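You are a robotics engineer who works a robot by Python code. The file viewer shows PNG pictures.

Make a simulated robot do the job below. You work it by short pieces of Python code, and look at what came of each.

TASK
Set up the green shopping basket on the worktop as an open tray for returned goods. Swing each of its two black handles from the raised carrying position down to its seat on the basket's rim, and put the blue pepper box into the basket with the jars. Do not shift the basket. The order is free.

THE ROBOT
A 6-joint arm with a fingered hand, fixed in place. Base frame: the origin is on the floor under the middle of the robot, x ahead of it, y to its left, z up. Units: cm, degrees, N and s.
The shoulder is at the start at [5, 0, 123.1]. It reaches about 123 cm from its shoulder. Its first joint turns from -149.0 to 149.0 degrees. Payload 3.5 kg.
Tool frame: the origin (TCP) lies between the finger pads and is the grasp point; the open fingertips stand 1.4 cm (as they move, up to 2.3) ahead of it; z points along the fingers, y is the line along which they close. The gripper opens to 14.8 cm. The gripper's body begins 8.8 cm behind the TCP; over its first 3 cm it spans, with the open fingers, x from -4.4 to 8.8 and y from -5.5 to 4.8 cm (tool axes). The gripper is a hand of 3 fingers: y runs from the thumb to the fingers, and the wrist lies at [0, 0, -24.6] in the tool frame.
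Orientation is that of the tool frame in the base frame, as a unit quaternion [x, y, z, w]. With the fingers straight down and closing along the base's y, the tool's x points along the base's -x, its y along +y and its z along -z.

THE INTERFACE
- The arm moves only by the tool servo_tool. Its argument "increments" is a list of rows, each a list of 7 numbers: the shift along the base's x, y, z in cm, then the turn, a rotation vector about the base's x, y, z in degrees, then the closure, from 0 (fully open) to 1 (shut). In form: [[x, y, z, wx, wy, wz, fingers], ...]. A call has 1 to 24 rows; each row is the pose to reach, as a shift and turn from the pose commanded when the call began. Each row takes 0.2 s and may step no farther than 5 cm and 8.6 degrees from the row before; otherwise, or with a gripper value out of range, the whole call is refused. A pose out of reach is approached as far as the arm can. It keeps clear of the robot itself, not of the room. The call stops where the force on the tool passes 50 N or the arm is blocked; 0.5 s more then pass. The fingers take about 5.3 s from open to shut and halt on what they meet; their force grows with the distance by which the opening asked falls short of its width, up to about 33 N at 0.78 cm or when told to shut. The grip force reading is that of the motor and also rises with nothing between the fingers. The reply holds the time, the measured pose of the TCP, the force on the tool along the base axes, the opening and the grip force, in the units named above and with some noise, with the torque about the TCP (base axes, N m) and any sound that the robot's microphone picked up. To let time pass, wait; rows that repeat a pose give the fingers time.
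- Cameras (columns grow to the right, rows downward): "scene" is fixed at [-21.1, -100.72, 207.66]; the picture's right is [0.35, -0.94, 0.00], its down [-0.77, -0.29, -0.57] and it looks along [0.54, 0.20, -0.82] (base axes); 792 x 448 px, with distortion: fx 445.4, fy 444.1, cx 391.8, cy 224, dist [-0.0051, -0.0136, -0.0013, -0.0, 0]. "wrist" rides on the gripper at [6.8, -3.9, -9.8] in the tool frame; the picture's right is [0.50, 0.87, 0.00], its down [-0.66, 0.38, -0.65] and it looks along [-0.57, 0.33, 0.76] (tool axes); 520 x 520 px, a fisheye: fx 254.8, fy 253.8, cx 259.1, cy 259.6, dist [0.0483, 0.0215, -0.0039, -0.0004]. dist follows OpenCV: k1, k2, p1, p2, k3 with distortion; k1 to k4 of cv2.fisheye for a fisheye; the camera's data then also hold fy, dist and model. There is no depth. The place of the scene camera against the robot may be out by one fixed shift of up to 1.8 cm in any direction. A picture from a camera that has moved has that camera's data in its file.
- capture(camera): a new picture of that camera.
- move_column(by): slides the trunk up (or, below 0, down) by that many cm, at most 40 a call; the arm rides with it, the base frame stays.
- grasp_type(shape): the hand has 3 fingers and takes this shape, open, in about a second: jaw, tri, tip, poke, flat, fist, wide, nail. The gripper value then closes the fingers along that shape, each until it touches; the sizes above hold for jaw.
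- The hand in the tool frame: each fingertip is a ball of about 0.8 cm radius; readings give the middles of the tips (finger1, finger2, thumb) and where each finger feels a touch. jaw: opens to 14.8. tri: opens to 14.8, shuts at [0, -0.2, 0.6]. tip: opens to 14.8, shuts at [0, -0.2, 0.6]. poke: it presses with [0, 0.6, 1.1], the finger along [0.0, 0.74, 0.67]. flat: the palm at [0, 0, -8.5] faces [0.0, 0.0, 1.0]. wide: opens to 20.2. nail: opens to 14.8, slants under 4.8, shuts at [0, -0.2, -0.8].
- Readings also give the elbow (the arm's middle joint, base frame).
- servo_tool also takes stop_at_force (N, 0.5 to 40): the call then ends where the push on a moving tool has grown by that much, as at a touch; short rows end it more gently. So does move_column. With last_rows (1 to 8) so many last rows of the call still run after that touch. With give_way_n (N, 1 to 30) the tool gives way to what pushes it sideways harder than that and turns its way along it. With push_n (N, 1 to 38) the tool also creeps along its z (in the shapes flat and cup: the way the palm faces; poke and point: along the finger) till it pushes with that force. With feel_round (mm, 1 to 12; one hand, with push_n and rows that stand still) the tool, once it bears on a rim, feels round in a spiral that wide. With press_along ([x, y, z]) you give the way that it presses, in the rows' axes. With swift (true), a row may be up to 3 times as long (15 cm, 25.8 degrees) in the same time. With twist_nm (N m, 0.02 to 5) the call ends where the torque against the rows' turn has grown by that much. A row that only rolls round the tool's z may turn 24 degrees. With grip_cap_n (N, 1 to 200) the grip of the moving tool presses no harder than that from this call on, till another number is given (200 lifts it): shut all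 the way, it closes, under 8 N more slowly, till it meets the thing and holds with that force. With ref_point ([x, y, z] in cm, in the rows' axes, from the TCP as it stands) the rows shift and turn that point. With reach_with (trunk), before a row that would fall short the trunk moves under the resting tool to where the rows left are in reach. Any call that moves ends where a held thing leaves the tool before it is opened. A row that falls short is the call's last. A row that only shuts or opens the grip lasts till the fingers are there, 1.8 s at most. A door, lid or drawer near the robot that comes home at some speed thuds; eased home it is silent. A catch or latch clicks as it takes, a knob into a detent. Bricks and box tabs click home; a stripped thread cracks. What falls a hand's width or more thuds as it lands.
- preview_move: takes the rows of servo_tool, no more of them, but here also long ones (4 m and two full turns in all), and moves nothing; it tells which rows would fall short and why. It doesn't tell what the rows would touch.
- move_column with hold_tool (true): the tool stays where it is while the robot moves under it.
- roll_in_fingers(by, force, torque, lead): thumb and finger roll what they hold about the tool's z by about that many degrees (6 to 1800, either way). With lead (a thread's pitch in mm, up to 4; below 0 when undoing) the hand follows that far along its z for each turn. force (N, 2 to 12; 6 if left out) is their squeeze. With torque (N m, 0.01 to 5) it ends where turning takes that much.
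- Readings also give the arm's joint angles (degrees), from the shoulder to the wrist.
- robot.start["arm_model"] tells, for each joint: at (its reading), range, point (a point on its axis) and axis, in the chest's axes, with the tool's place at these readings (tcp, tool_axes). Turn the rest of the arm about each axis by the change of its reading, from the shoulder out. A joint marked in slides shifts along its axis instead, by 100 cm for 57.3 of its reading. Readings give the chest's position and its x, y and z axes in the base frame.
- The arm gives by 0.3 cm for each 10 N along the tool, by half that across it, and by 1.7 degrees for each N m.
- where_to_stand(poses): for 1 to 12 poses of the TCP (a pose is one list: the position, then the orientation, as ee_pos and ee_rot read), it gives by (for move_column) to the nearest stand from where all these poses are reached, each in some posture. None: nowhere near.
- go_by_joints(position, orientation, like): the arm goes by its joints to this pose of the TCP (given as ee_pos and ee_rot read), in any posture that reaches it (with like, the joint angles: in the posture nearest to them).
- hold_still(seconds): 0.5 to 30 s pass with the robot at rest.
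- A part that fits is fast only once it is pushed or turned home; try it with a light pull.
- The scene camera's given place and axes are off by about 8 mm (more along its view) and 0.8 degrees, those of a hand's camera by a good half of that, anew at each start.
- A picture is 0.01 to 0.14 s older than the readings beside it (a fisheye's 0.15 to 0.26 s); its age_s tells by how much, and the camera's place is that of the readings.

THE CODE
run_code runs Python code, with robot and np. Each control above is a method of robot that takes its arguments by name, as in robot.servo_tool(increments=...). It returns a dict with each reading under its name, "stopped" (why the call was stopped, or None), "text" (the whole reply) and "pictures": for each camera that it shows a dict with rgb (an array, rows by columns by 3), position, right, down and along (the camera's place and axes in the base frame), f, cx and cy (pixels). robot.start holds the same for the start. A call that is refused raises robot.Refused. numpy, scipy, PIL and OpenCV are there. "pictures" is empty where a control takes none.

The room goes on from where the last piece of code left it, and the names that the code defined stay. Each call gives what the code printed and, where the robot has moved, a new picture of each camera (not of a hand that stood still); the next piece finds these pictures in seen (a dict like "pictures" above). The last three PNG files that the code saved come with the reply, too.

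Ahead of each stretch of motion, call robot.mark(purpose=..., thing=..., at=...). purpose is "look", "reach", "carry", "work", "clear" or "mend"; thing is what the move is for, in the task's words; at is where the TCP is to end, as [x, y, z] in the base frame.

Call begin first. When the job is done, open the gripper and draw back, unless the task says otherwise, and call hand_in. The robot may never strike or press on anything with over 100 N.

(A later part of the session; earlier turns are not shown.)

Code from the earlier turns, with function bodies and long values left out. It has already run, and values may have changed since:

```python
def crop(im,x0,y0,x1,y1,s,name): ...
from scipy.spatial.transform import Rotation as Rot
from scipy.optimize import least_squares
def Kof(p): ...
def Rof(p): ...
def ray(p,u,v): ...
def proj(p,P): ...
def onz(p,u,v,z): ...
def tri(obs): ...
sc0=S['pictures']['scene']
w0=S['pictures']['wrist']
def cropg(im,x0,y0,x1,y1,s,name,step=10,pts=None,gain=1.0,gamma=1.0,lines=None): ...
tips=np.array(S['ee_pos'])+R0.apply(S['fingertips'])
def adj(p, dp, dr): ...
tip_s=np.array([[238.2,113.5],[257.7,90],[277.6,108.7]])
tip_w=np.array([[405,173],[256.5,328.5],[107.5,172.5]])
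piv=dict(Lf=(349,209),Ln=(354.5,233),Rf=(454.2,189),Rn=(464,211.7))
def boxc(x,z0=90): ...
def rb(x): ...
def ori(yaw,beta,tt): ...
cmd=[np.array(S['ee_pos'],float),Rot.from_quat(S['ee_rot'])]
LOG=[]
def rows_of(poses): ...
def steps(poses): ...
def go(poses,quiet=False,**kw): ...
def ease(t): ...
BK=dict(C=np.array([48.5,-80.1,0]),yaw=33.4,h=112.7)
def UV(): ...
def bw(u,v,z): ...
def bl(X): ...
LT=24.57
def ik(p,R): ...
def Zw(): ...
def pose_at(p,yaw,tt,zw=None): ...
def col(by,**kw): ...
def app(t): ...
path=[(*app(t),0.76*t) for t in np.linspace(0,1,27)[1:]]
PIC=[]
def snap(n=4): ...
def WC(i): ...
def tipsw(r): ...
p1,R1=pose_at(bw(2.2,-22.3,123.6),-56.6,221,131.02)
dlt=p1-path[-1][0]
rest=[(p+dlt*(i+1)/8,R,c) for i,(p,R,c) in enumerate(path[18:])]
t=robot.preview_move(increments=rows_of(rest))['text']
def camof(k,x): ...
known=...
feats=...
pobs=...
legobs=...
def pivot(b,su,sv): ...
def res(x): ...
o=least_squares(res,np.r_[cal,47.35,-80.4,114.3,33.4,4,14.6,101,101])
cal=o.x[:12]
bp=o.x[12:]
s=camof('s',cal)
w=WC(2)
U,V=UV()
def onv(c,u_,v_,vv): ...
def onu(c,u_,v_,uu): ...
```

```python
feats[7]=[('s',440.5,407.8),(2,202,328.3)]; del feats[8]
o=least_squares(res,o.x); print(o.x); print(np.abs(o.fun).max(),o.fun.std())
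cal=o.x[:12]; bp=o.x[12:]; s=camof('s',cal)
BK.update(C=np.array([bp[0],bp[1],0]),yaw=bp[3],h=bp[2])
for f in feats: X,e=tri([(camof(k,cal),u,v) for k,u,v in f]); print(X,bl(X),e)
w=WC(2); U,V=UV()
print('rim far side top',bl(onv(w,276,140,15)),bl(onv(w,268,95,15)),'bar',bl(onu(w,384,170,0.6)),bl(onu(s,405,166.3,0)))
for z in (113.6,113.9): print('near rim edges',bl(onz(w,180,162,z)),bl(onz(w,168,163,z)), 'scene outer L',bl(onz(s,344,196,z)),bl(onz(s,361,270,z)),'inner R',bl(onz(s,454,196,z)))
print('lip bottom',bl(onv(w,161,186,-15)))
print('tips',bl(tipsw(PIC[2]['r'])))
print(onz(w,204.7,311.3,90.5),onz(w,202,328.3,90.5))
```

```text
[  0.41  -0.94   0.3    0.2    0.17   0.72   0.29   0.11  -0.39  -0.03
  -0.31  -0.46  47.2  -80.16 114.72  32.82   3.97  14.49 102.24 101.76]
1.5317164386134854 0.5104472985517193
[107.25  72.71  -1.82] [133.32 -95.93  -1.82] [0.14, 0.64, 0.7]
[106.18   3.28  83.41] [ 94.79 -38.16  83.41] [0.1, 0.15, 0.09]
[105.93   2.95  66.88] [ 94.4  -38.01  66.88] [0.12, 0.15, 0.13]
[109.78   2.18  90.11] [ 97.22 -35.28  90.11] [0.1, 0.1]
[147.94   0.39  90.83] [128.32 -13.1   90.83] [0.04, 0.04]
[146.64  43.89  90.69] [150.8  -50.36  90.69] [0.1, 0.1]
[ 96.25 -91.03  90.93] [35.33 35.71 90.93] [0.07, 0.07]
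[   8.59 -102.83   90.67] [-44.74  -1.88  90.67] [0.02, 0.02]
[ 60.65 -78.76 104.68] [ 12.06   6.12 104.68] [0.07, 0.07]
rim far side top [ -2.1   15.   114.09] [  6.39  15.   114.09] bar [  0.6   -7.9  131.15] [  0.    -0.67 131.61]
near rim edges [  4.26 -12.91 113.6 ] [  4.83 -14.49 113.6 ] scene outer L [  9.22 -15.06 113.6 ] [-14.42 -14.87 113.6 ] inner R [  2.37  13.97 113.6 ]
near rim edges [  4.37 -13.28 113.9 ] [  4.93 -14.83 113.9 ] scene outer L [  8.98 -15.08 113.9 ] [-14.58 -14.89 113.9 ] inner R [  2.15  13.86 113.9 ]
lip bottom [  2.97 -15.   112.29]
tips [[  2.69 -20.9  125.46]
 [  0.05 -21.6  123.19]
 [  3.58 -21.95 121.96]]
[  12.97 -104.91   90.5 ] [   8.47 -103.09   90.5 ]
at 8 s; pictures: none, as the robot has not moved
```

```python
FD={'f1':np.array([.866,.5,0]),'f2':np.array([-.866,.5,0]),'th':np.array([0,-1.,0])}; FOFF={'f1':120,'f2':240,'th':0}
def leg(su,th,r): return bw(su*(bp[4]+r*np.cos(np.radians(th))),-bp[5],bp[2]+r*np.sin(np.radians(th)))
BIAS=np.array([0.12,-0.08,0.12])
def cage(su,th,r,f,side=0.55,depth=0.1,dv=0,zw=None):
    U,V=UV(); yaw=BK['yaw']-90; P=leg(su,th,r)+dv*V; D=leg(su,th,1)-leg(su,th,0); back=leg(su,th+90,1)-leg(su,th,0)
    p=P.copy()
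    for i in range(12):
        _,R=pose_at(p,yaw,0,zw); z=R.as_matrix()[:,2]; up=-R.as_matrix()[:,1]; rt=np.cross(z,up)
        t=np.cross(z,D); t*=np.sign(t@back); tt=np.degrees(np.arctan2(t@rt,t@up))-FOFF[f]
        _,R=pose_at(p,yaw,tt,zw); p=P-R.apply(FD[f]*side+[0,0,depth])-BIAS
    return pose_at(p,yaw,tt,zw)
def chain(p,R,c):
    rho=2.03+(0.76-c)*8.6; out={}
    for k,d in FD.items():
        q=rho+(0.25 if k=='th' else 0)
        J=np.array([d*q+[0,0,.45],d*(q+1.35)+[0,0,-.75],d*(4.7+0.4*(q-2))+[0,0,-3.8],d*3.6+[0,0,-8.5]])
        out[k]=p+BIAS+R.apply(np.vstack([np.linspace(a,b,12) for a,b in zip(J,J[1:])]))
    return out
def clr(ch,su,th):
    L=np.array([leg(su,th,r) for r in np.linspace(0,13.5,60)])
    return {k:round(float(np.linalg.norm(v[:,None]-L[None],axis=2).min()-1.24),2) for k,v in ch.items()}
def clrim(ch):
    out={}
    for k,v in ch.items():
        q=bl(v); dv=np.maximum(np.abs(q[:,1]+14.3)-0.75,0); dz=np.maximum(np.abs(q[:,2]-113.2)-0.9,0); out[k]=round(float(np.hypot(dv,dz).min()-0.8),2)
    return out
pg,Rg=cage(1,102.2,8,'f2'); pa,Ra=cage(1,102.2,8,'f2',dv=-3)
from scipy.spatial.transform import Slerp
def fixh(p,R,zw=None):
    # keep the position, re-pitch so the wrist is at trunk height
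    zw=Zw() if zw is None else zw
    z=R.as_matrix()[:,2]; b=np.arcsin(-z[2]); b2=np.arcsin(np.clip((zw-p[2])/LT,-1,1)); ax=np.cross([0,0,1.],z); ax/=np.linalg.norm(ax)
    return np.array(p),Rot.from_rotvec(ax*(b2-b))*R
def seg(A,B,n,e=lambda t:t):
    sl=Slerp([0,1],Rot.concatenate([A[1],B[1]]))
    return [(*fixh(A[0]+(B[0]-A[0])*e(t),sl(e(t))),A[2]+(B[2]-A[2])*t) for t in np.linspace(0,1,n+1)[1:]]
CG=0.72
ins=seg((*cmd,CG),(pa,Ra,CG),3)+seg((pa,Ra,CG),(pg,Rg,CG),4)
for p,R,c in ins: ch=chain(p,R,c); print(bl(p),ik(p,R),clr(ch,1,102.2),clr(ch,-1,101.8))
sw=[(*cage(1,th,8+3*(102.2-th)/80,'f2'),CG) for th in np.linspace(102.2,42,16)[1:]]
for (p,R,c),th in zip(sw,np.linspace(102.2,42,16)[1:]): print(bl(p),ik(p,R),clr(chain(p,R,c),1,th))
print(steps(ins+sw),robot.preview_move(increments=rows_of(ins+sw))['text'])
```

```text
[  2.23 -20.57 123.26] [ 64.44  46.73 131.02  21.76 -19.89  18.65] {'f1': 3.76, 'f2': 4.84, 'th': 5.09} {'f1': 5.48, 'f2': 4.83, 'th': 7.69}
[  2.49 -19.12 122.91] [ 63.8   48.24 131.02  18.72 -20.39  22.43] {'f1': 2.41, 'f2': 3.46, 'th': 3.77} {'f1': 4.76, 'f2': 3.7, 'th': 7.06}
[  2.76 -17.67 122.57] [ 63.2   49.77 131.02  15.97 -20.97  25.93] {'f1': 1.24, 'f2': 2.12, 'th': 2.55} {'f1': 4.37, 'f2': 2.79, 'th': 6.65}
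[  2.76 -16.92 122.57] [ 63.11  50.52 131.02  15.75 -20.94  26.17] {'f1': 0.74, 'f2': 1.53, 'th': 1.93} {'f1': 4.17, 'f2': 2.24, 'th': 6.37}
[  2.76 -16.17 122.57] [ 63.02  51.26 131.02  15.53 -20.92  26.4 ] {'f1': 0.45, 'f2': 1.03, 'th': 1.36} {'f1': 4.07, 'f2': 1.69, 'th': 6.15}
[  2.76 -15.42 122.57] [ 62.94  52.01 131.02  15.32 -20.9   26.63] {'f1': 0.46, 'f2': 0.69, 'th': 0.92} {'f1': 4.07, 'f2': 1.15, 'th': 6.01}
[  2.76 -14.67 122.57] [ 62.86  52.75 131.02  15.11 -20.88  26.85] {'f1': 0.77, 'f2': 0.62, 'th': 0.67} {'f1': 4.09, 'f2': 0.65, 'th': 5.94}
[  3.3  -14.69 122.78] [ 62.29  52.61 131.02  14.03 -20.23  23.77] {'f1': 0.77, 'f2': 0.61, 'th': 0.67}
[  3.86 -14.7  122.95] [ 61.68  52.49 131.02  12.72 -19.68  20.94] {'f1': 0.77, 'f2': 0.61, 'th': 0.67}
[  4.44 -14.71 123.08] [ 61.05  52.39 131.02  11.19 -19.23  18.34] {'f1': 0.76, 'f2': 0.62, 'th': 0.67}
[  5.04 -14.73 123.18] [ 60.4   52.31 131.02   9.46 -18.89  15.94] {'f1': 0.76, 'f2': 0.61, 'th': 0.66}
[  5.66 -14.74 123.22] [ 59.73  52.25 131.02   7.57 -18.67  13.73] {'f1': 0.75, 'f2': 0.61, 'th': 0.66}
[  6.29 -14.75 123.23] [ 59.04  52.21 131.02   5.54 -18.58  11.65] {'f1': 0.75, 'f2': 0.62, 'th': 0.66}
[  6.92 -14.77 123.19] [ 58.34  52.19 131.02   3.45 -18.63   9.64] {'f1': 0.75, 'f2': 0.61, 'th': 0.66}
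[  7.56 -14.78 123.1 ] [ 57.64  52.2  131.02   1.34 -18.82   7.65] {'f1': 0.74, 'f2': 0.62, 'th': 0.66}
[  8.21 -14.79 122.96] [ 56.93  52.24 131.02  -0.72 -19.15   5.61] {'f1': 0.74, 'f2': 0.62, 'th': 0.65}
[  8.85 -14.81 122.77] [ 56.23  52.29 131.02  -2.67 -19.63   3.46] {'f1': 0.74, 'f2': 0.61, 'th': 0.65}
[  9.48 -14.82 122.54] [ 55.54  52.38 131.02  -4.46 -20.26   1.15] {'f1': 0.73, 'f2': 0.62, 'th': 0.65}
[ 10.11 -14.83 122.26] [ 54.86  52.49 131.02  -6.06 -21.02  -1.34] {'f1': 0.73, 'f2': 0.62, 'th': 0.65}
[ 10.72 -14.85 121.92] [ 54.2   52.64 131.02  -7.44 -21.93  -4.05] {'f1': 0.73, 'f2': 0.61, 'th': 0.65}
[ 11.32 -14.87 121.54] [ 53.56  52.81 131.02  -8.59 -22.96  -6.98] {'f1': 0.72, 'f2': 0.62, 'th': 0.65}
[ 11.89 -14.88 121.11] [ 52.95  53.01 131.02  -9.5  -24.13 -10.12] {'f1': 0.71, 'f2': 0.62, 'th': 0.64}
(np.float64(1.5140844872936532), np.float64(4.356172542052447)) every row is in reach
fingertips at the last pose, as now bent (base frame): [[51.2, -60.6, 121.4], [48.7, -62.8, 122.6], [48.3, -61.3, 118.9]]
at 8 s; pictures: scene, wrist
```

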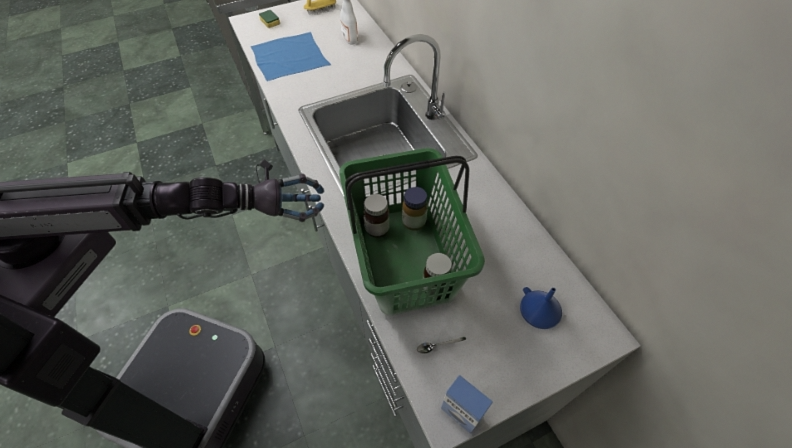

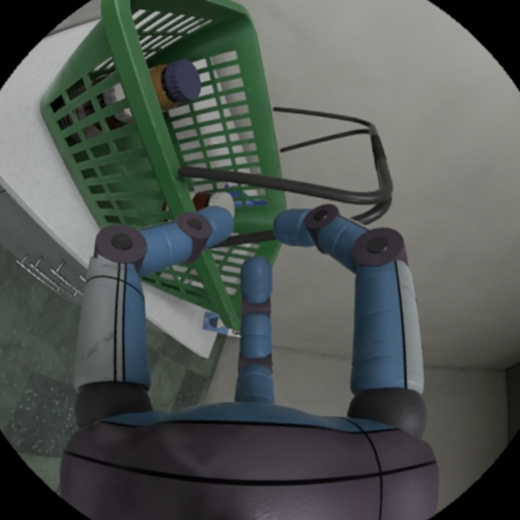

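```python
robot.mark(purpose='reach',thing='far black handle of the basket',at=[float(a) for a in pg])
go(ins,stop_at_force=5); d=snap()
def hline(su,th):
    U,V=UV(); D=leg(su,th,1)-leg(su,th,0); P=leg(su,th,0); L=17.1; rc=3.8; Wd=2*bp[5]
    pts=[(r,0) for r in np.linspace(0,L-rc,12)]+[(L-rc+rc*np.sin(a),rc-rc*np.cos(a)) for a in np.linspace(0,np.pi/2,8)]+[(L,v) for v in np.linspace(rc,Wd/2,8)]
    pts+=[(r,Wd-v) for r,v in pts[::-1]]
    return np.array([P+r*D+v*V for r,v in pts])
def show(i,t1,t2):
    w=WC(i); sc=dict(s); sc['rgb']=PIC[i]['scene']['rgb']
    cropg(w['rgb'],0,0,520,520,2,'a.png',step=20,gamma=0.75,lines=[proj(w,hline(1,t1)),proj(w,hline(-1,t2))])
    cropg(sc['rgb'],300,110,510,330,5,'b.png',gamma=0.7,lines=[proj(sc,hline(1,t1)),proj(sc,hline(-1,t2))])
show(3,102.2,101.8)
```

```text
time_s: 11.4
ee_pos: [41.61, -66.47, 122.69]
ee_rot: [0.816, -0.072, 0.352, 0.452]
ft_force: [-0.6, -0.5, -0.6]
torque: [-0.03, -0.03, 0.02]
gripper_width: 4.11
gripper_force: 0.0
shape: jaw
fingertips: [[2.57, 1.47, 0.53], [-2.45, 1.3, 0.66], [0.06, -2.92, 0.59]]
joint angles: [62.9, 0.0, 2.3, 2.8, 15.6, -21.0, 26.3]
elbow: [24.49, -38.2, 130.93]
joints allow a turn about the tool's z of: [140.0, -200.0]
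trunk travel left (down, up): [-82.6, 14.4]
chest position: [0.0, -0.0, 131.21]
chest axes: [[1.0, 0.0, 0.0], [0.0, 1.0, 0.0001], [0.0, -0.0001, 1.0]]
err [ 0.04 -0.14  0.12] 0.08 stopped None
PIC 3
at 11 s; pictures: scene, wrist, a.png, b.png
```

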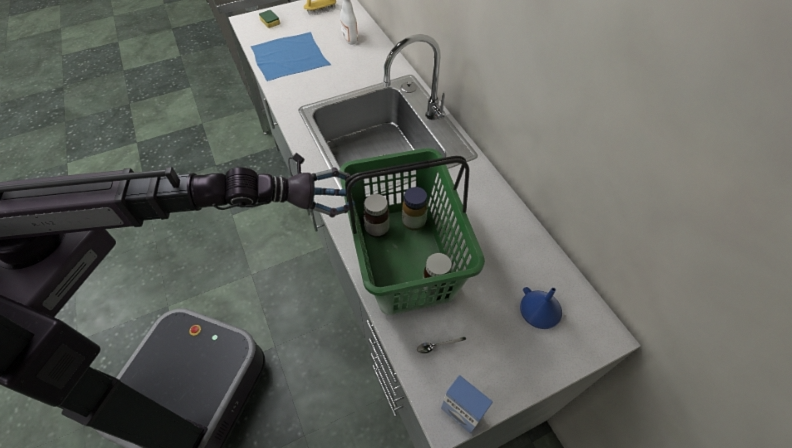

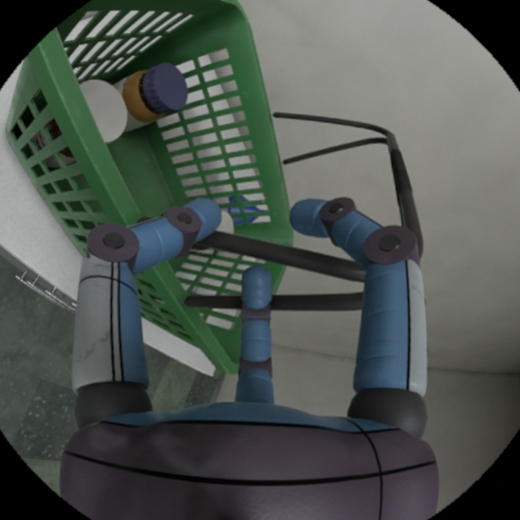

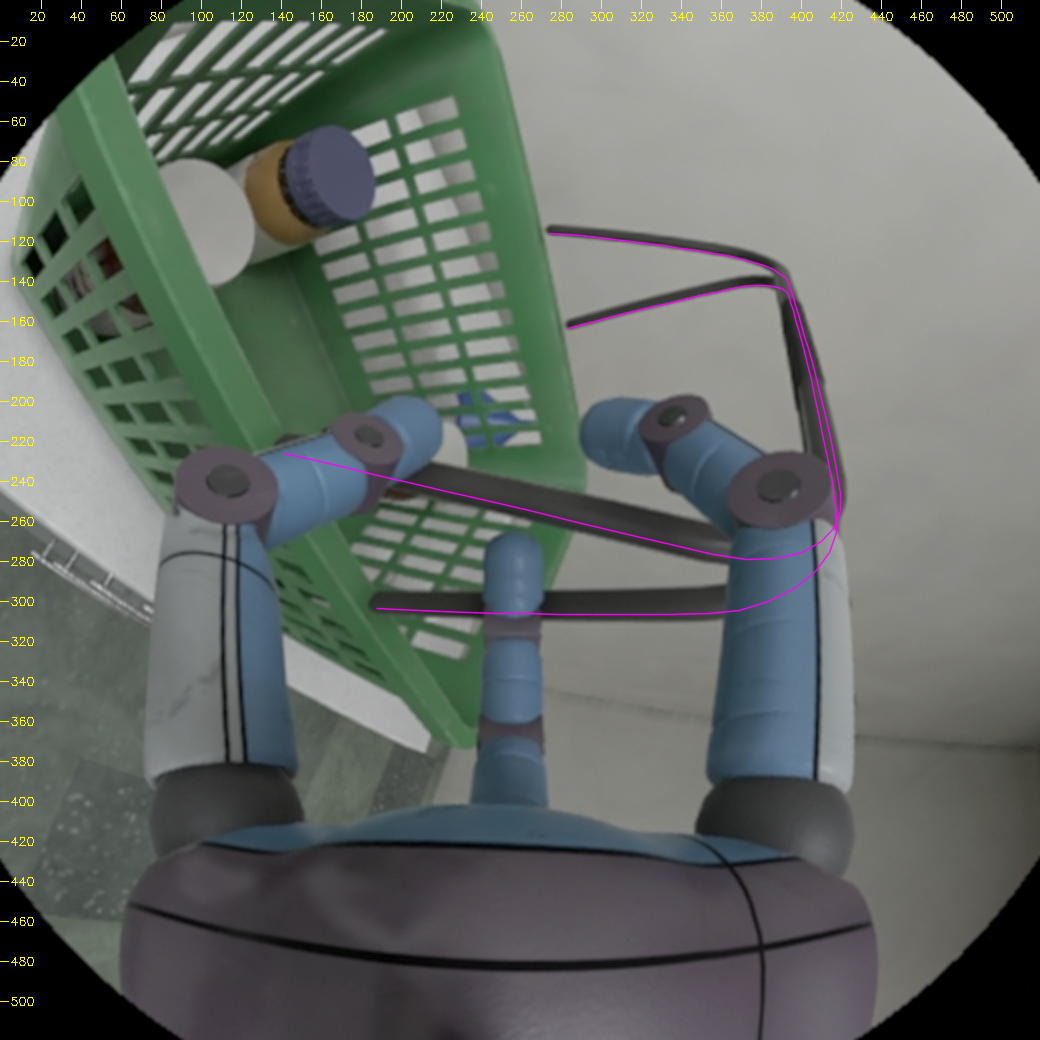

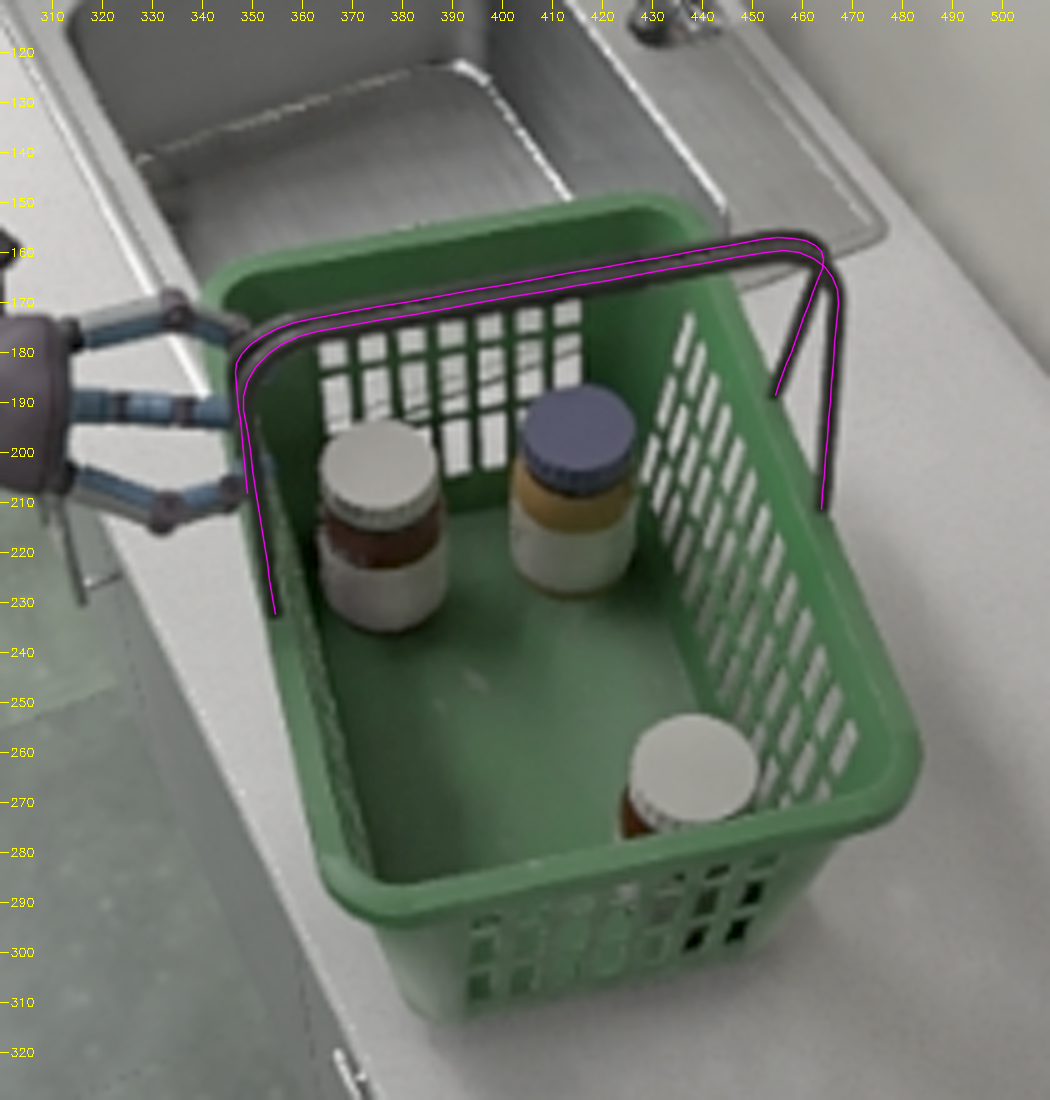

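```python
CG=0.77
ths=np.linspace(102.2,46,14)[1:]
sw=[(*cage(1,th,8+3*(102.2-th)/80,'f2',side=0.45),CG) for th in ths]
robot.mark(purpose='work',thing='far black handle of the basket',at=[float(a) for a in leg(1,3,11)])
go(sw,stop_at_force=6); d=snap(); show(4,46,101.8)
```

```text
time_s: 15.6
ee_pos: [48.87, -61.62, 121.67]
ee_rot: [0.758, 0.344, 0.079, 0.548]
ft_force: [-0.2, 0.2, -0.2]
torque: [0.04, -0.03, -0.01]
gripper_width: 3.29
gripper_force: 0.0
shape: jaw
fingertips: [[2.13, 1.27, 0.68], [-2.13, 1.26, 0.6], [-0.05, -2.55, 0.66]]
touch: [-, -, [-0.56, -2.21, 0.69]]
joint angles: [53.4, 0.0, 2.3, 2.8, -9.0, -23.0, -6.4]
elbow: [30.44, -34.71, 131.08]
joints allow a turn about the tool's z of: [180.0, -160.0]
trunk travel left (down, up): [-82.6, 14.4]
chest position: [0.01, -0.0, 131.21]
chest axes: [[1.0, 0.0, 0.0], [0.0, 1.0, 0.0001], [0.0, -0.0001, 1.0]]
err [ 0.26 -0.03  0.06] 0.32 stopped None
PIC 4
at 16 s; pictures: scene, wrist, a.png, b.png
```

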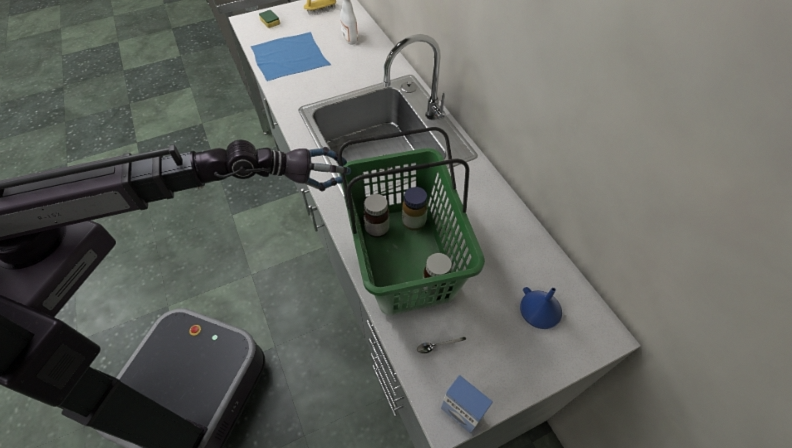

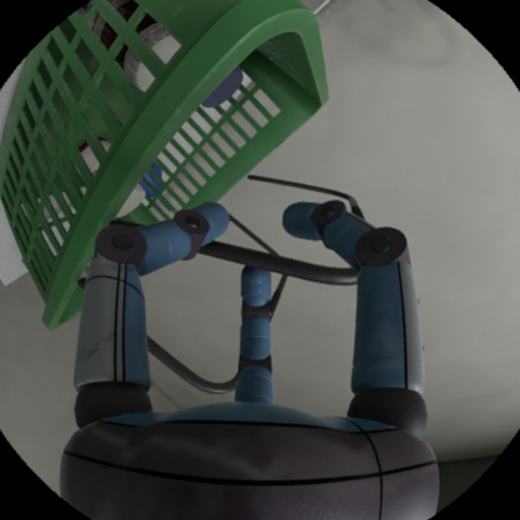

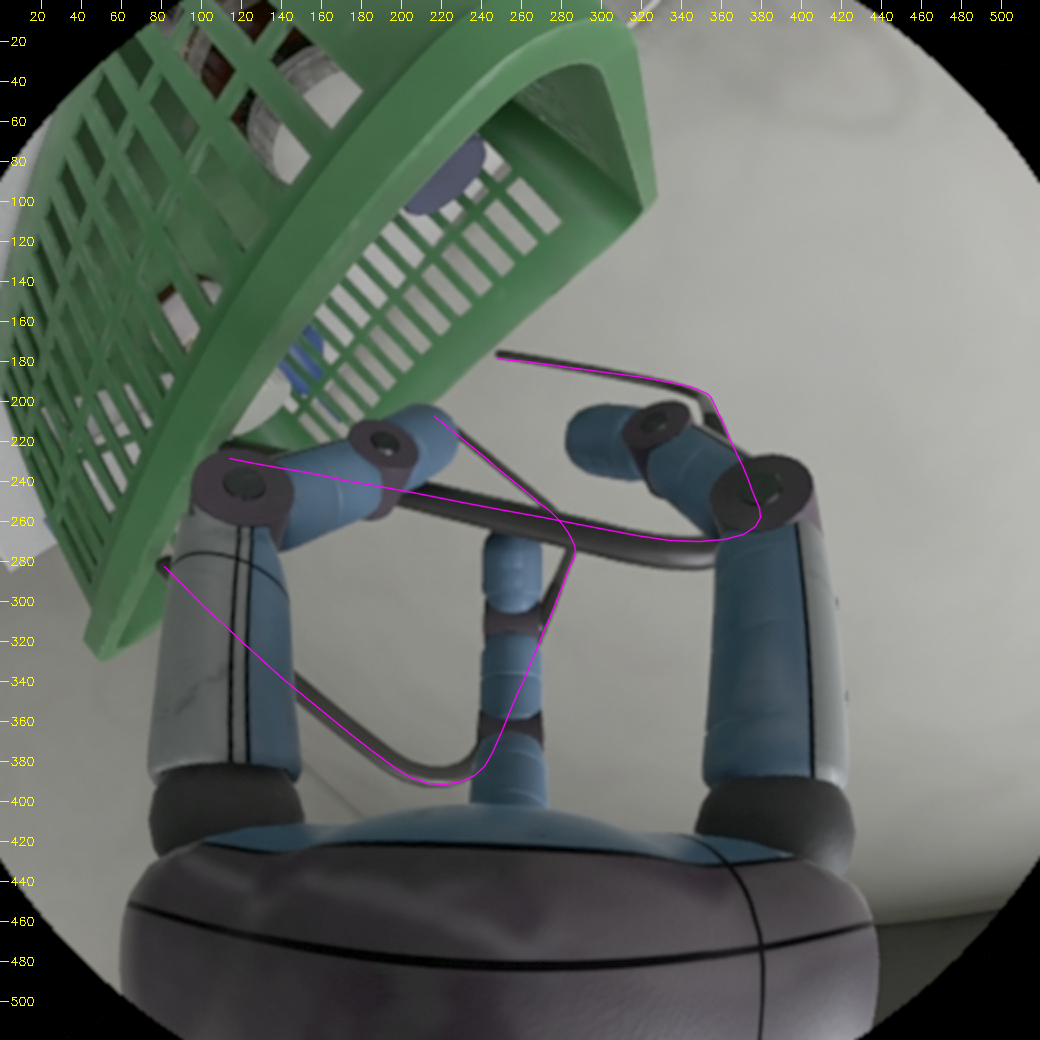

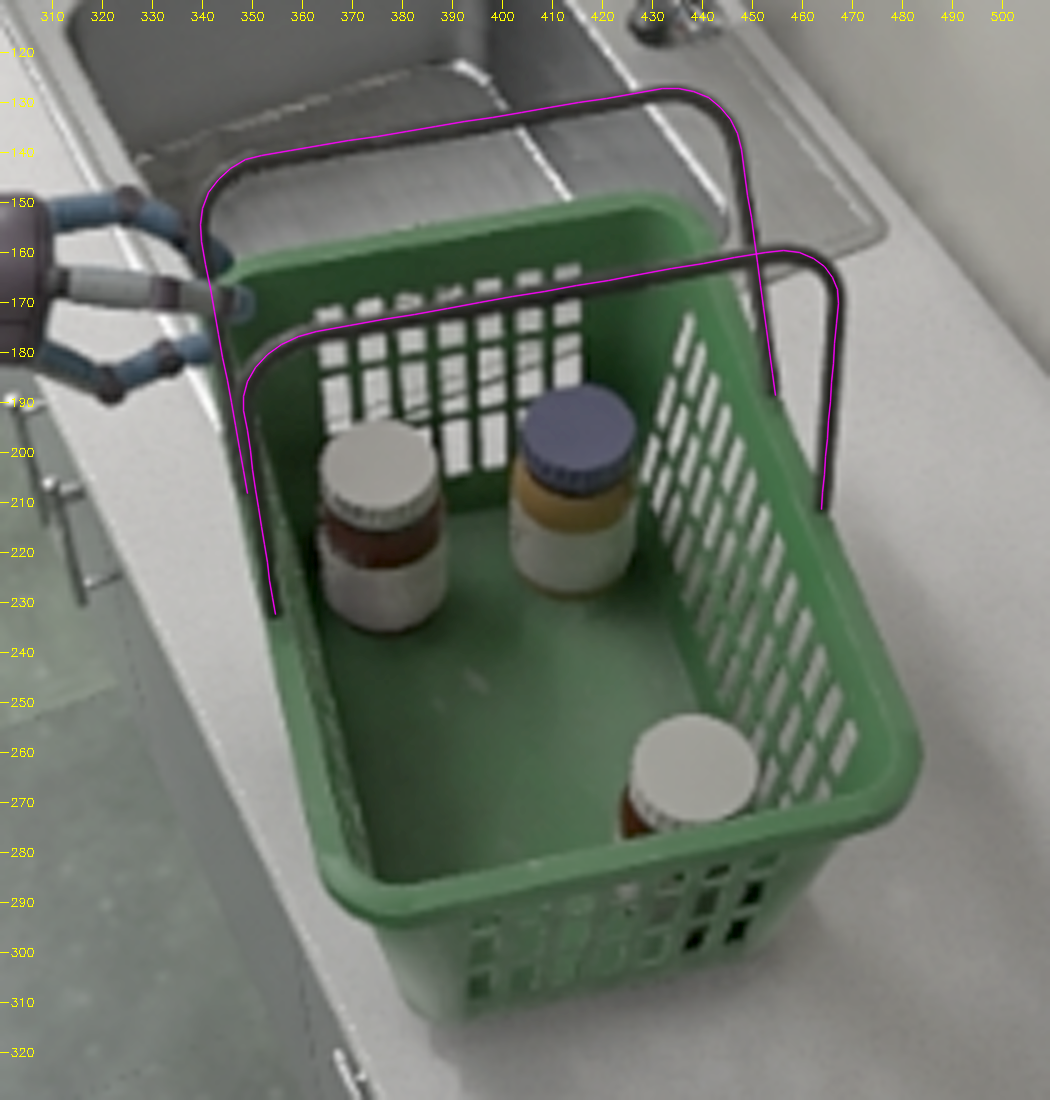

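```python
for i in range(3):
    r=robot.capture(camera='wrist'); print(r['text'])
w=WC(4)
for uv,sv in [((256,260.5),-1),((300,270),-1),((215,249),-1),((300,185),1),((330,191),1),((248.5,176.5),1)]:
    X=onv(w,*uv,sv*bp[5]); q=bl(X); r4=PIC[4]['r']; t=Rot.from_quat(r4['ee_rot']).inv().apply(X-r4['ee_pos'])
    print(q,np.degrees(np.arctan2(q[2]-bp[2],q[0]-bp[4])).round(1),'tool',t,t@FD['f2'])
print(bl(tipsw(r4)))
cropg(w['rgb'],90,160,390,340,4,'a.png',gamma=0.7,pts=proj(w,tipsw(r4)))
cropg(PIC[4]['scene']['rgb'],305,130,375,215,12,'b.png',gamma=0.6,pts=proj(s,tipsw(r4)))
```

```text
taken
taken
taken
[ 10.76 -14.49 122.16] 47.7 tool [-0.81  0.31 -0.01] 0.8605699877761556
[ 12.37 -14.49 123.9 ] 47.6 tool [ 0.28  2.3  -0.69] 0.9040668055662399
[  9.25 -14.49 120.3 ] 46.6 tool [-1.78 -1.76  0.71] 0.6643950596988956
[ 10.01  14.49 120.91] 45.7 tool [-4.23  9.78 27.2 ] 8.558315515640064
[ 13.2   14.49 124.54] 46.8 tool [-2.1  13.88 25.78] 8.759009024259575
[  4.27  14.49 114.47] -40.4 tool [-8.09  2.48 29.71] 8.24673348058928
[[ 13.85 -13.8  121.98]
 [  9.75 -13.43 123.1 ]
 [ 10.69 -15.01 119.17]]
at 16 s; pictures: a.png, b.png
```

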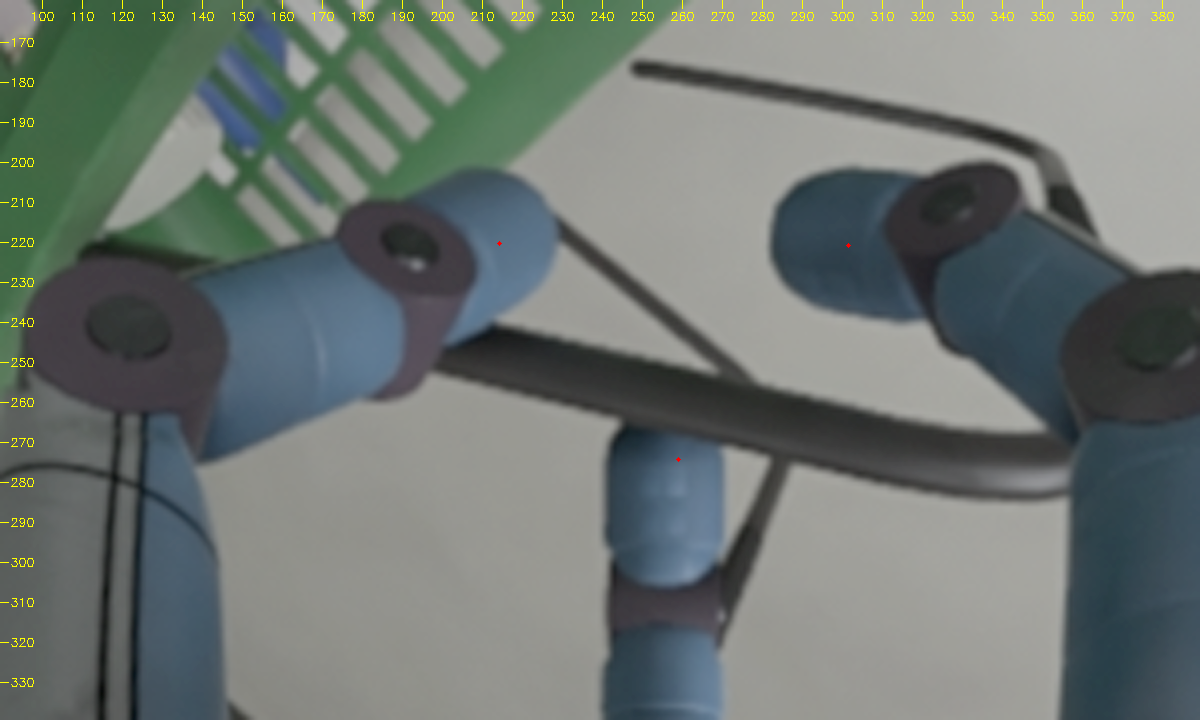

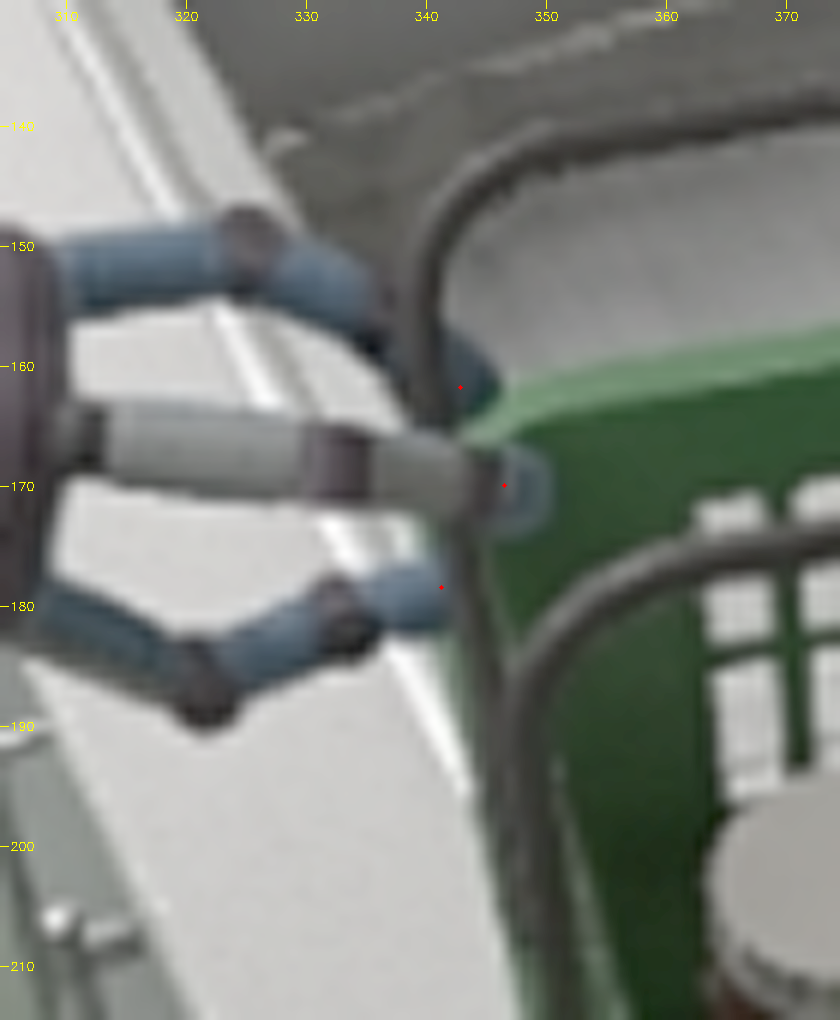

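```python
r=robot.hold_still(seconds=0.5); LOG.append(r); print(r['text']); d=snap()
w=WC(5); cropg(w['rgb'],90,160,390,340,4,'a.png',gamma=0.7,pts=proj(w,tipsw(r)))
cropg(WC(3)['rgb'],120,100,420,330,4,'b.png',gamma=0.7)
```

```text
time_s: 16.1
ee_pos: [48.88, -61.6, 121.7]
ee_rot: [0.758, 0.344, 0.081, 0.548]
ft_force: [0.5, 0.3, -0.6]
mean force: [0.19, 0.48, -0.63]
torque: [-0.03, -0.03, -0.04]
gripper_width: 3.31
gripper_force: 0.0
shape: jaw
fingertips: [[2.13, 1.27, 0.68], [-2.13, 1.26, 0.6], [-0.05, -2.55, 0.66]]
touch: [-, -, [-0.61, -2.11, 0.73]]
joint angles: [53.4, 0.0, 2.3, 2.8, -9.0, -23.0, -6.3]
elbow: [30.44, -34.71, 131.08]
trunk travel left (down, up): [-82.6, 14.4]
chest position: [0.01, 0.01, 131.21]
chest axes: [[1.0, 0.0, 0.0], [0.0, 1.0, 0.0], [0.0, 0.0, 1.0]]
PIC 5
at 16 s; pictures: scene, wrist, a.png, b.png
```

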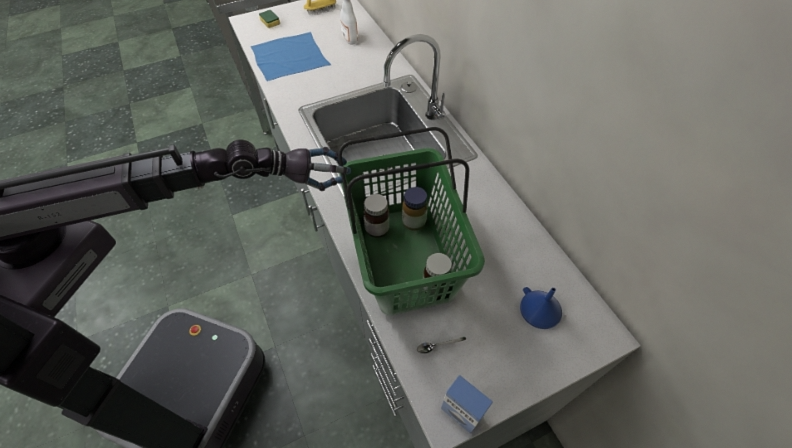

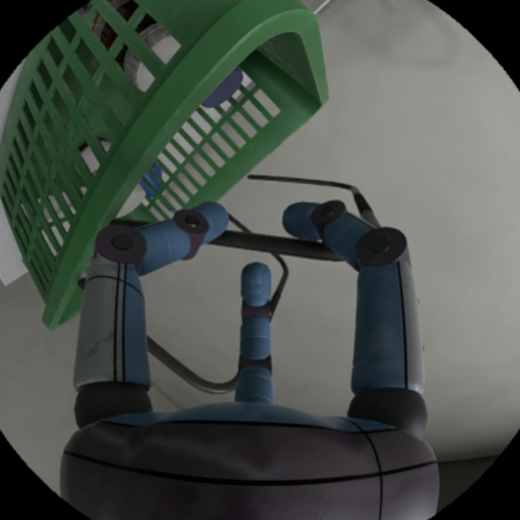

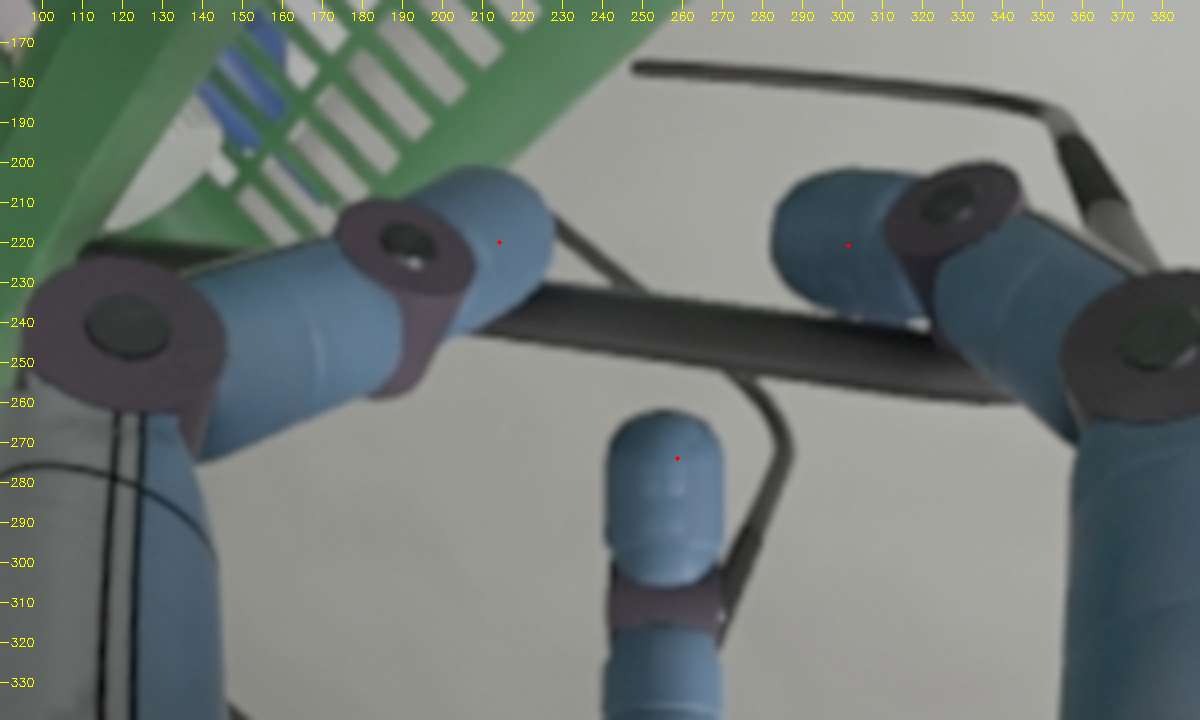

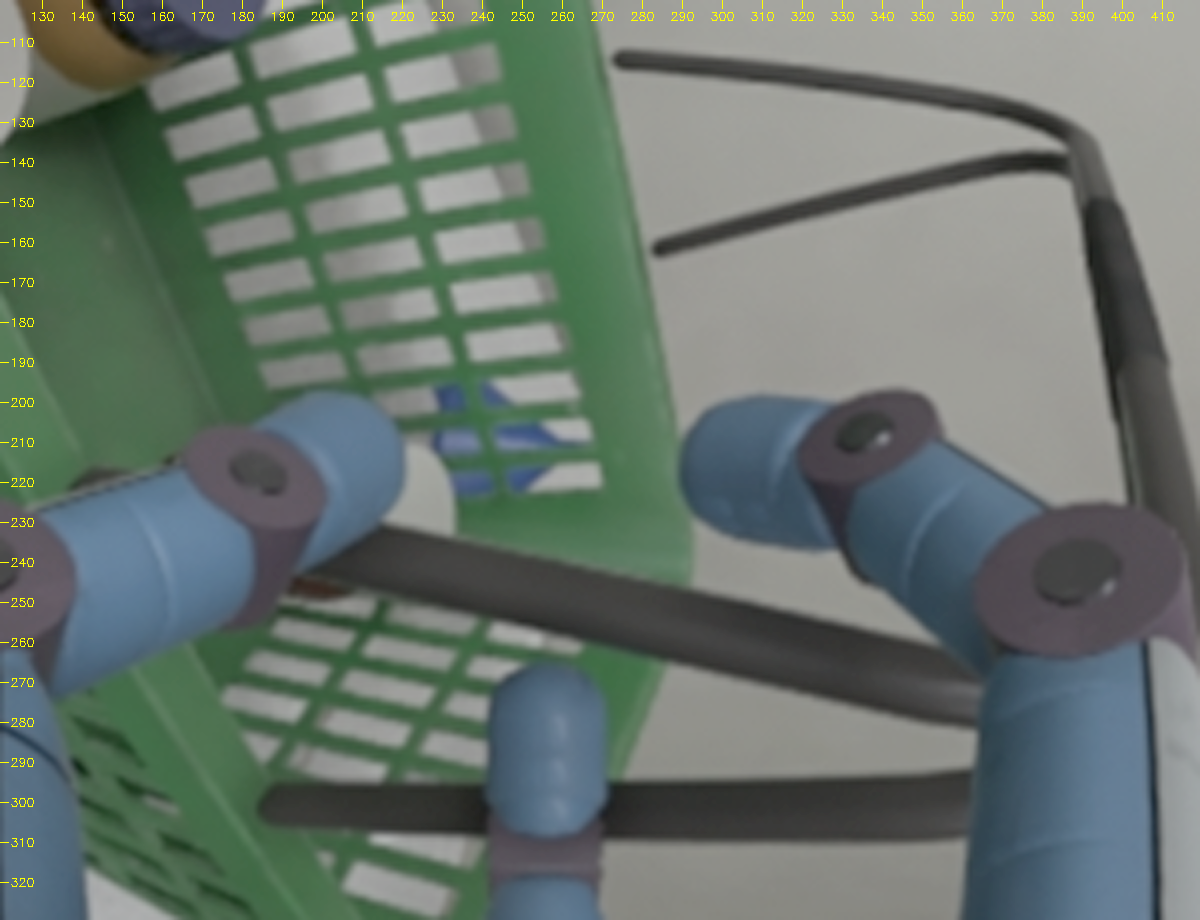

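```python
def cage2(su,P,tho,f,side=-1.22,depth=0.65,zw=None):
    yaw=BK['yaw']-90; D=leg(su,tho,1)-leg(su,tho,0); back=leg(su,tho+90,1)-leg(su,tho,0); p=P.copy()
    for i in range(12):
        _,R=pose_at(p,yaw,0,zw); z=R.as_matrix()[:,2]; up=-R.as_matrix()[:,1]; rt=np.cross(z,up)
        t=np.cross(z,D); t*=np.sign(t@back); tt=np.degrees(np.arctan2(t@rt,t@up))-FOFF[f]
        _,R=pose_at(p,yaw,tt,zw); p=P-R.apply(FD[f]*side+[0,0,depth])-BIAS
    return pose_at(p,yaw,tt,zw)
U,V=UV()
def lower(su,f,n=9):
    out=[]
    for t in np.linspace(0,1,n+1)[1:]:
        e=1-(1-t)**1.3
        P=leg(su,35.2+(2.8-35.2)*e,10.15+1.15*min(1,1.5*e))+V*(0.1+0.35*np.sin(np.pi*min(1,e*1.0))-0.2*e)
        out.append((*cage2(su,P,46*(1-e),f),CG))
    ue=su*(bp[4]+11.3)
    for v,z in [(-15.0,115.25),(-15.3,115.2),(-15.55,115.1),(-15.75,115.0),(-16.0,114.9),(-16.4,114.9)]:
        out.append((*cage2(su,bw(ue,v,z),0,f),CG))
    return out
lo=lower(1,'f2')
for p,R,c in lo: print(bl(p),ik(p,R),bl(p+BIAS+R.apply(r['fingertips'])).ravel())
t=robot.preview_move(increments=rows_of(lo))['text']; print(steps(lo),t)
if 'every row' in t:
    go(lo,stop_at_force=4); d=snap(); show(6,0,101.8)
```

```text
[ 12.13 -14.6  121.04] [ 52.72  53.35 131.02  -9.93 -24.34 -12.16] [ 14.65 -13.71 121.19  10.72 -13.11 122.74  11.14 -14.81 118.77]
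[ 12.84 -14.45 120.51] [ 52.    53.8  131.02 -10.8  -25.81 -17.45] [ 15.37 -13.67 120.4   11.66 -12.85 122.31  11.6  -14.66 118.37]
[ 13.48 -14.35 119.93] [ 51.36  54.24 131.02 -11.34 -27.4  -22.68] [ 16.01 -13.7  119.57  12.53 -12.66 121.8   12.02 -14.55 117.93]
[ 14.06 -14.3  119.32] [ 50.8   54.67 131.02 -11.6  -29.08 -27.75] [ 16.55 -13.78 118.73  13.33 -12.52 121.22  12.4  -14.49 117.46]
[ 14.56 -14.31 118.69] [ 50.32  55.07 131.02 -11.63 -30.81 -32.56] [ 17.01 -13.91 117.91  14.04 -12.45 120.59  12.74 -14.47 116.98]
[ 14.83 -14.35 118.04] [ 50.09  55.45 131.02 -11.22 -32.6  -37.36] [ 17.22 -14.08 117.08  14.51 -12.41 119.91  12.88 -14.49 116.47]
[ 15.01 -14.41 117.42] [ 49.95  55.81 131.02 -10.73 -34.29 -41.66] [ 17.33 -14.27 116.33  14.86 -12.41 119.26  12.96 -14.52 115.98]
[ 15.13 -14.48 116.89] [ 49.86  56.12 131.02 -10.27 -35.77 -45.24] [ 17.4  -14.44 115.69  15.12 -12.43 118.69  13.01 -14.56 115.55]
[ 15.2  -14.53 116.52] [ 49.82  56.34 131.02  -9.94 -36.81 -47.65] [ 17.43 -14.56 115.26  15.29 -12.45 118.28  13.03 -14.59 115.25]
[ 15.22 -14.94 116.5 ] [ 49.75  55.95 131.02 -10.01 -36.88 -47.56] [ 17.44 -14.97 115.24  15.3  -12.86 118.26  13.04 -15.   115.23]
[ 15.22 -15.23 116.45] [ 49.72  55.7  131.02 -10.   -37.03 -47.54] [ 17.44 -15.27 115.19  15.3  -13.15 118.2   13.04 -15.3  115.18]
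[ 15.22 -15.48 116.35] [ 49.69  55.53 131.02  -9.93 -37.32 -47.59] [ 17.44 -15.52 115.09  15.3  -13.38 118.09  13.04 -15.55 115.08]
[ 15.22 -15.67 116.25] [ 49.68  55.41 131.02  -9.84 -37.61 -47.65] [ 17.44 -15.72 114.99  15.3  -13.57 117.98  13.04 -15.75 114.98]
[ 15.22 -15.91 116.14] [ 49.66  55.25 131.02  -9.77 -37.9  -47.69] [ 17.44 -15.97 114.89  15.3  -13.8  117.87  13.04 -16.   114.88]
[ 15.22 -16.31 116.14] [ 49.6   54.85 131.02  -9.84 -37.91 -47.6 ] [ 17.44 -16.37 114.89  15.3  -14.2  117.87  13.04 -16.4  114.88]
(np.float64(1.0731330775434866), np.float64(6.913731828198837)) every row is in reach
fingertips at the last pose, as now bent (base frame): [[52.9, -56.9, 114.9], [52.4, -59.9, 117.9], [49.3, -59.2, 114.9]]
time_s: 20.5
ee_pos: [51.33, -58.33, 116.23]
ee_rot: [0.62, 0.648, -0.103, 0.431]
ft_force: [0.5, 0.1, -0.3]
torque: [0.02, -0.02, -0.01]
gripper_width: 3.29
gripper_force: 0.3
shape: jaw
fingertips: [[2.13, 1.27, 0.68], [-2.13, 1.26, 0.6], [-0.05, -2.55, 0.66]]
joint angles: [49.6, 0.0, 2.9, 3.4, -9.7, -38.0, -47.5]
elbow: [34.15, -34.3, 131.09]
joints allow a turn about the tool's z of: [220.0, -120.0]
trunk travel left (down, up): [-82.6, 14.4]
chest position: [0.0, 0.01, 131.2]
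chest axes: [[1.0, 0.0, 0.0001], [0.0, 1.0, 0.0], [-0.0001, 0.0, 1.0]]
err [ 0.18 -0.12  0.09] 0.33 stopped None
PIC 6
at 20 s; pictures: scene, wrist, a.png, b.png
```

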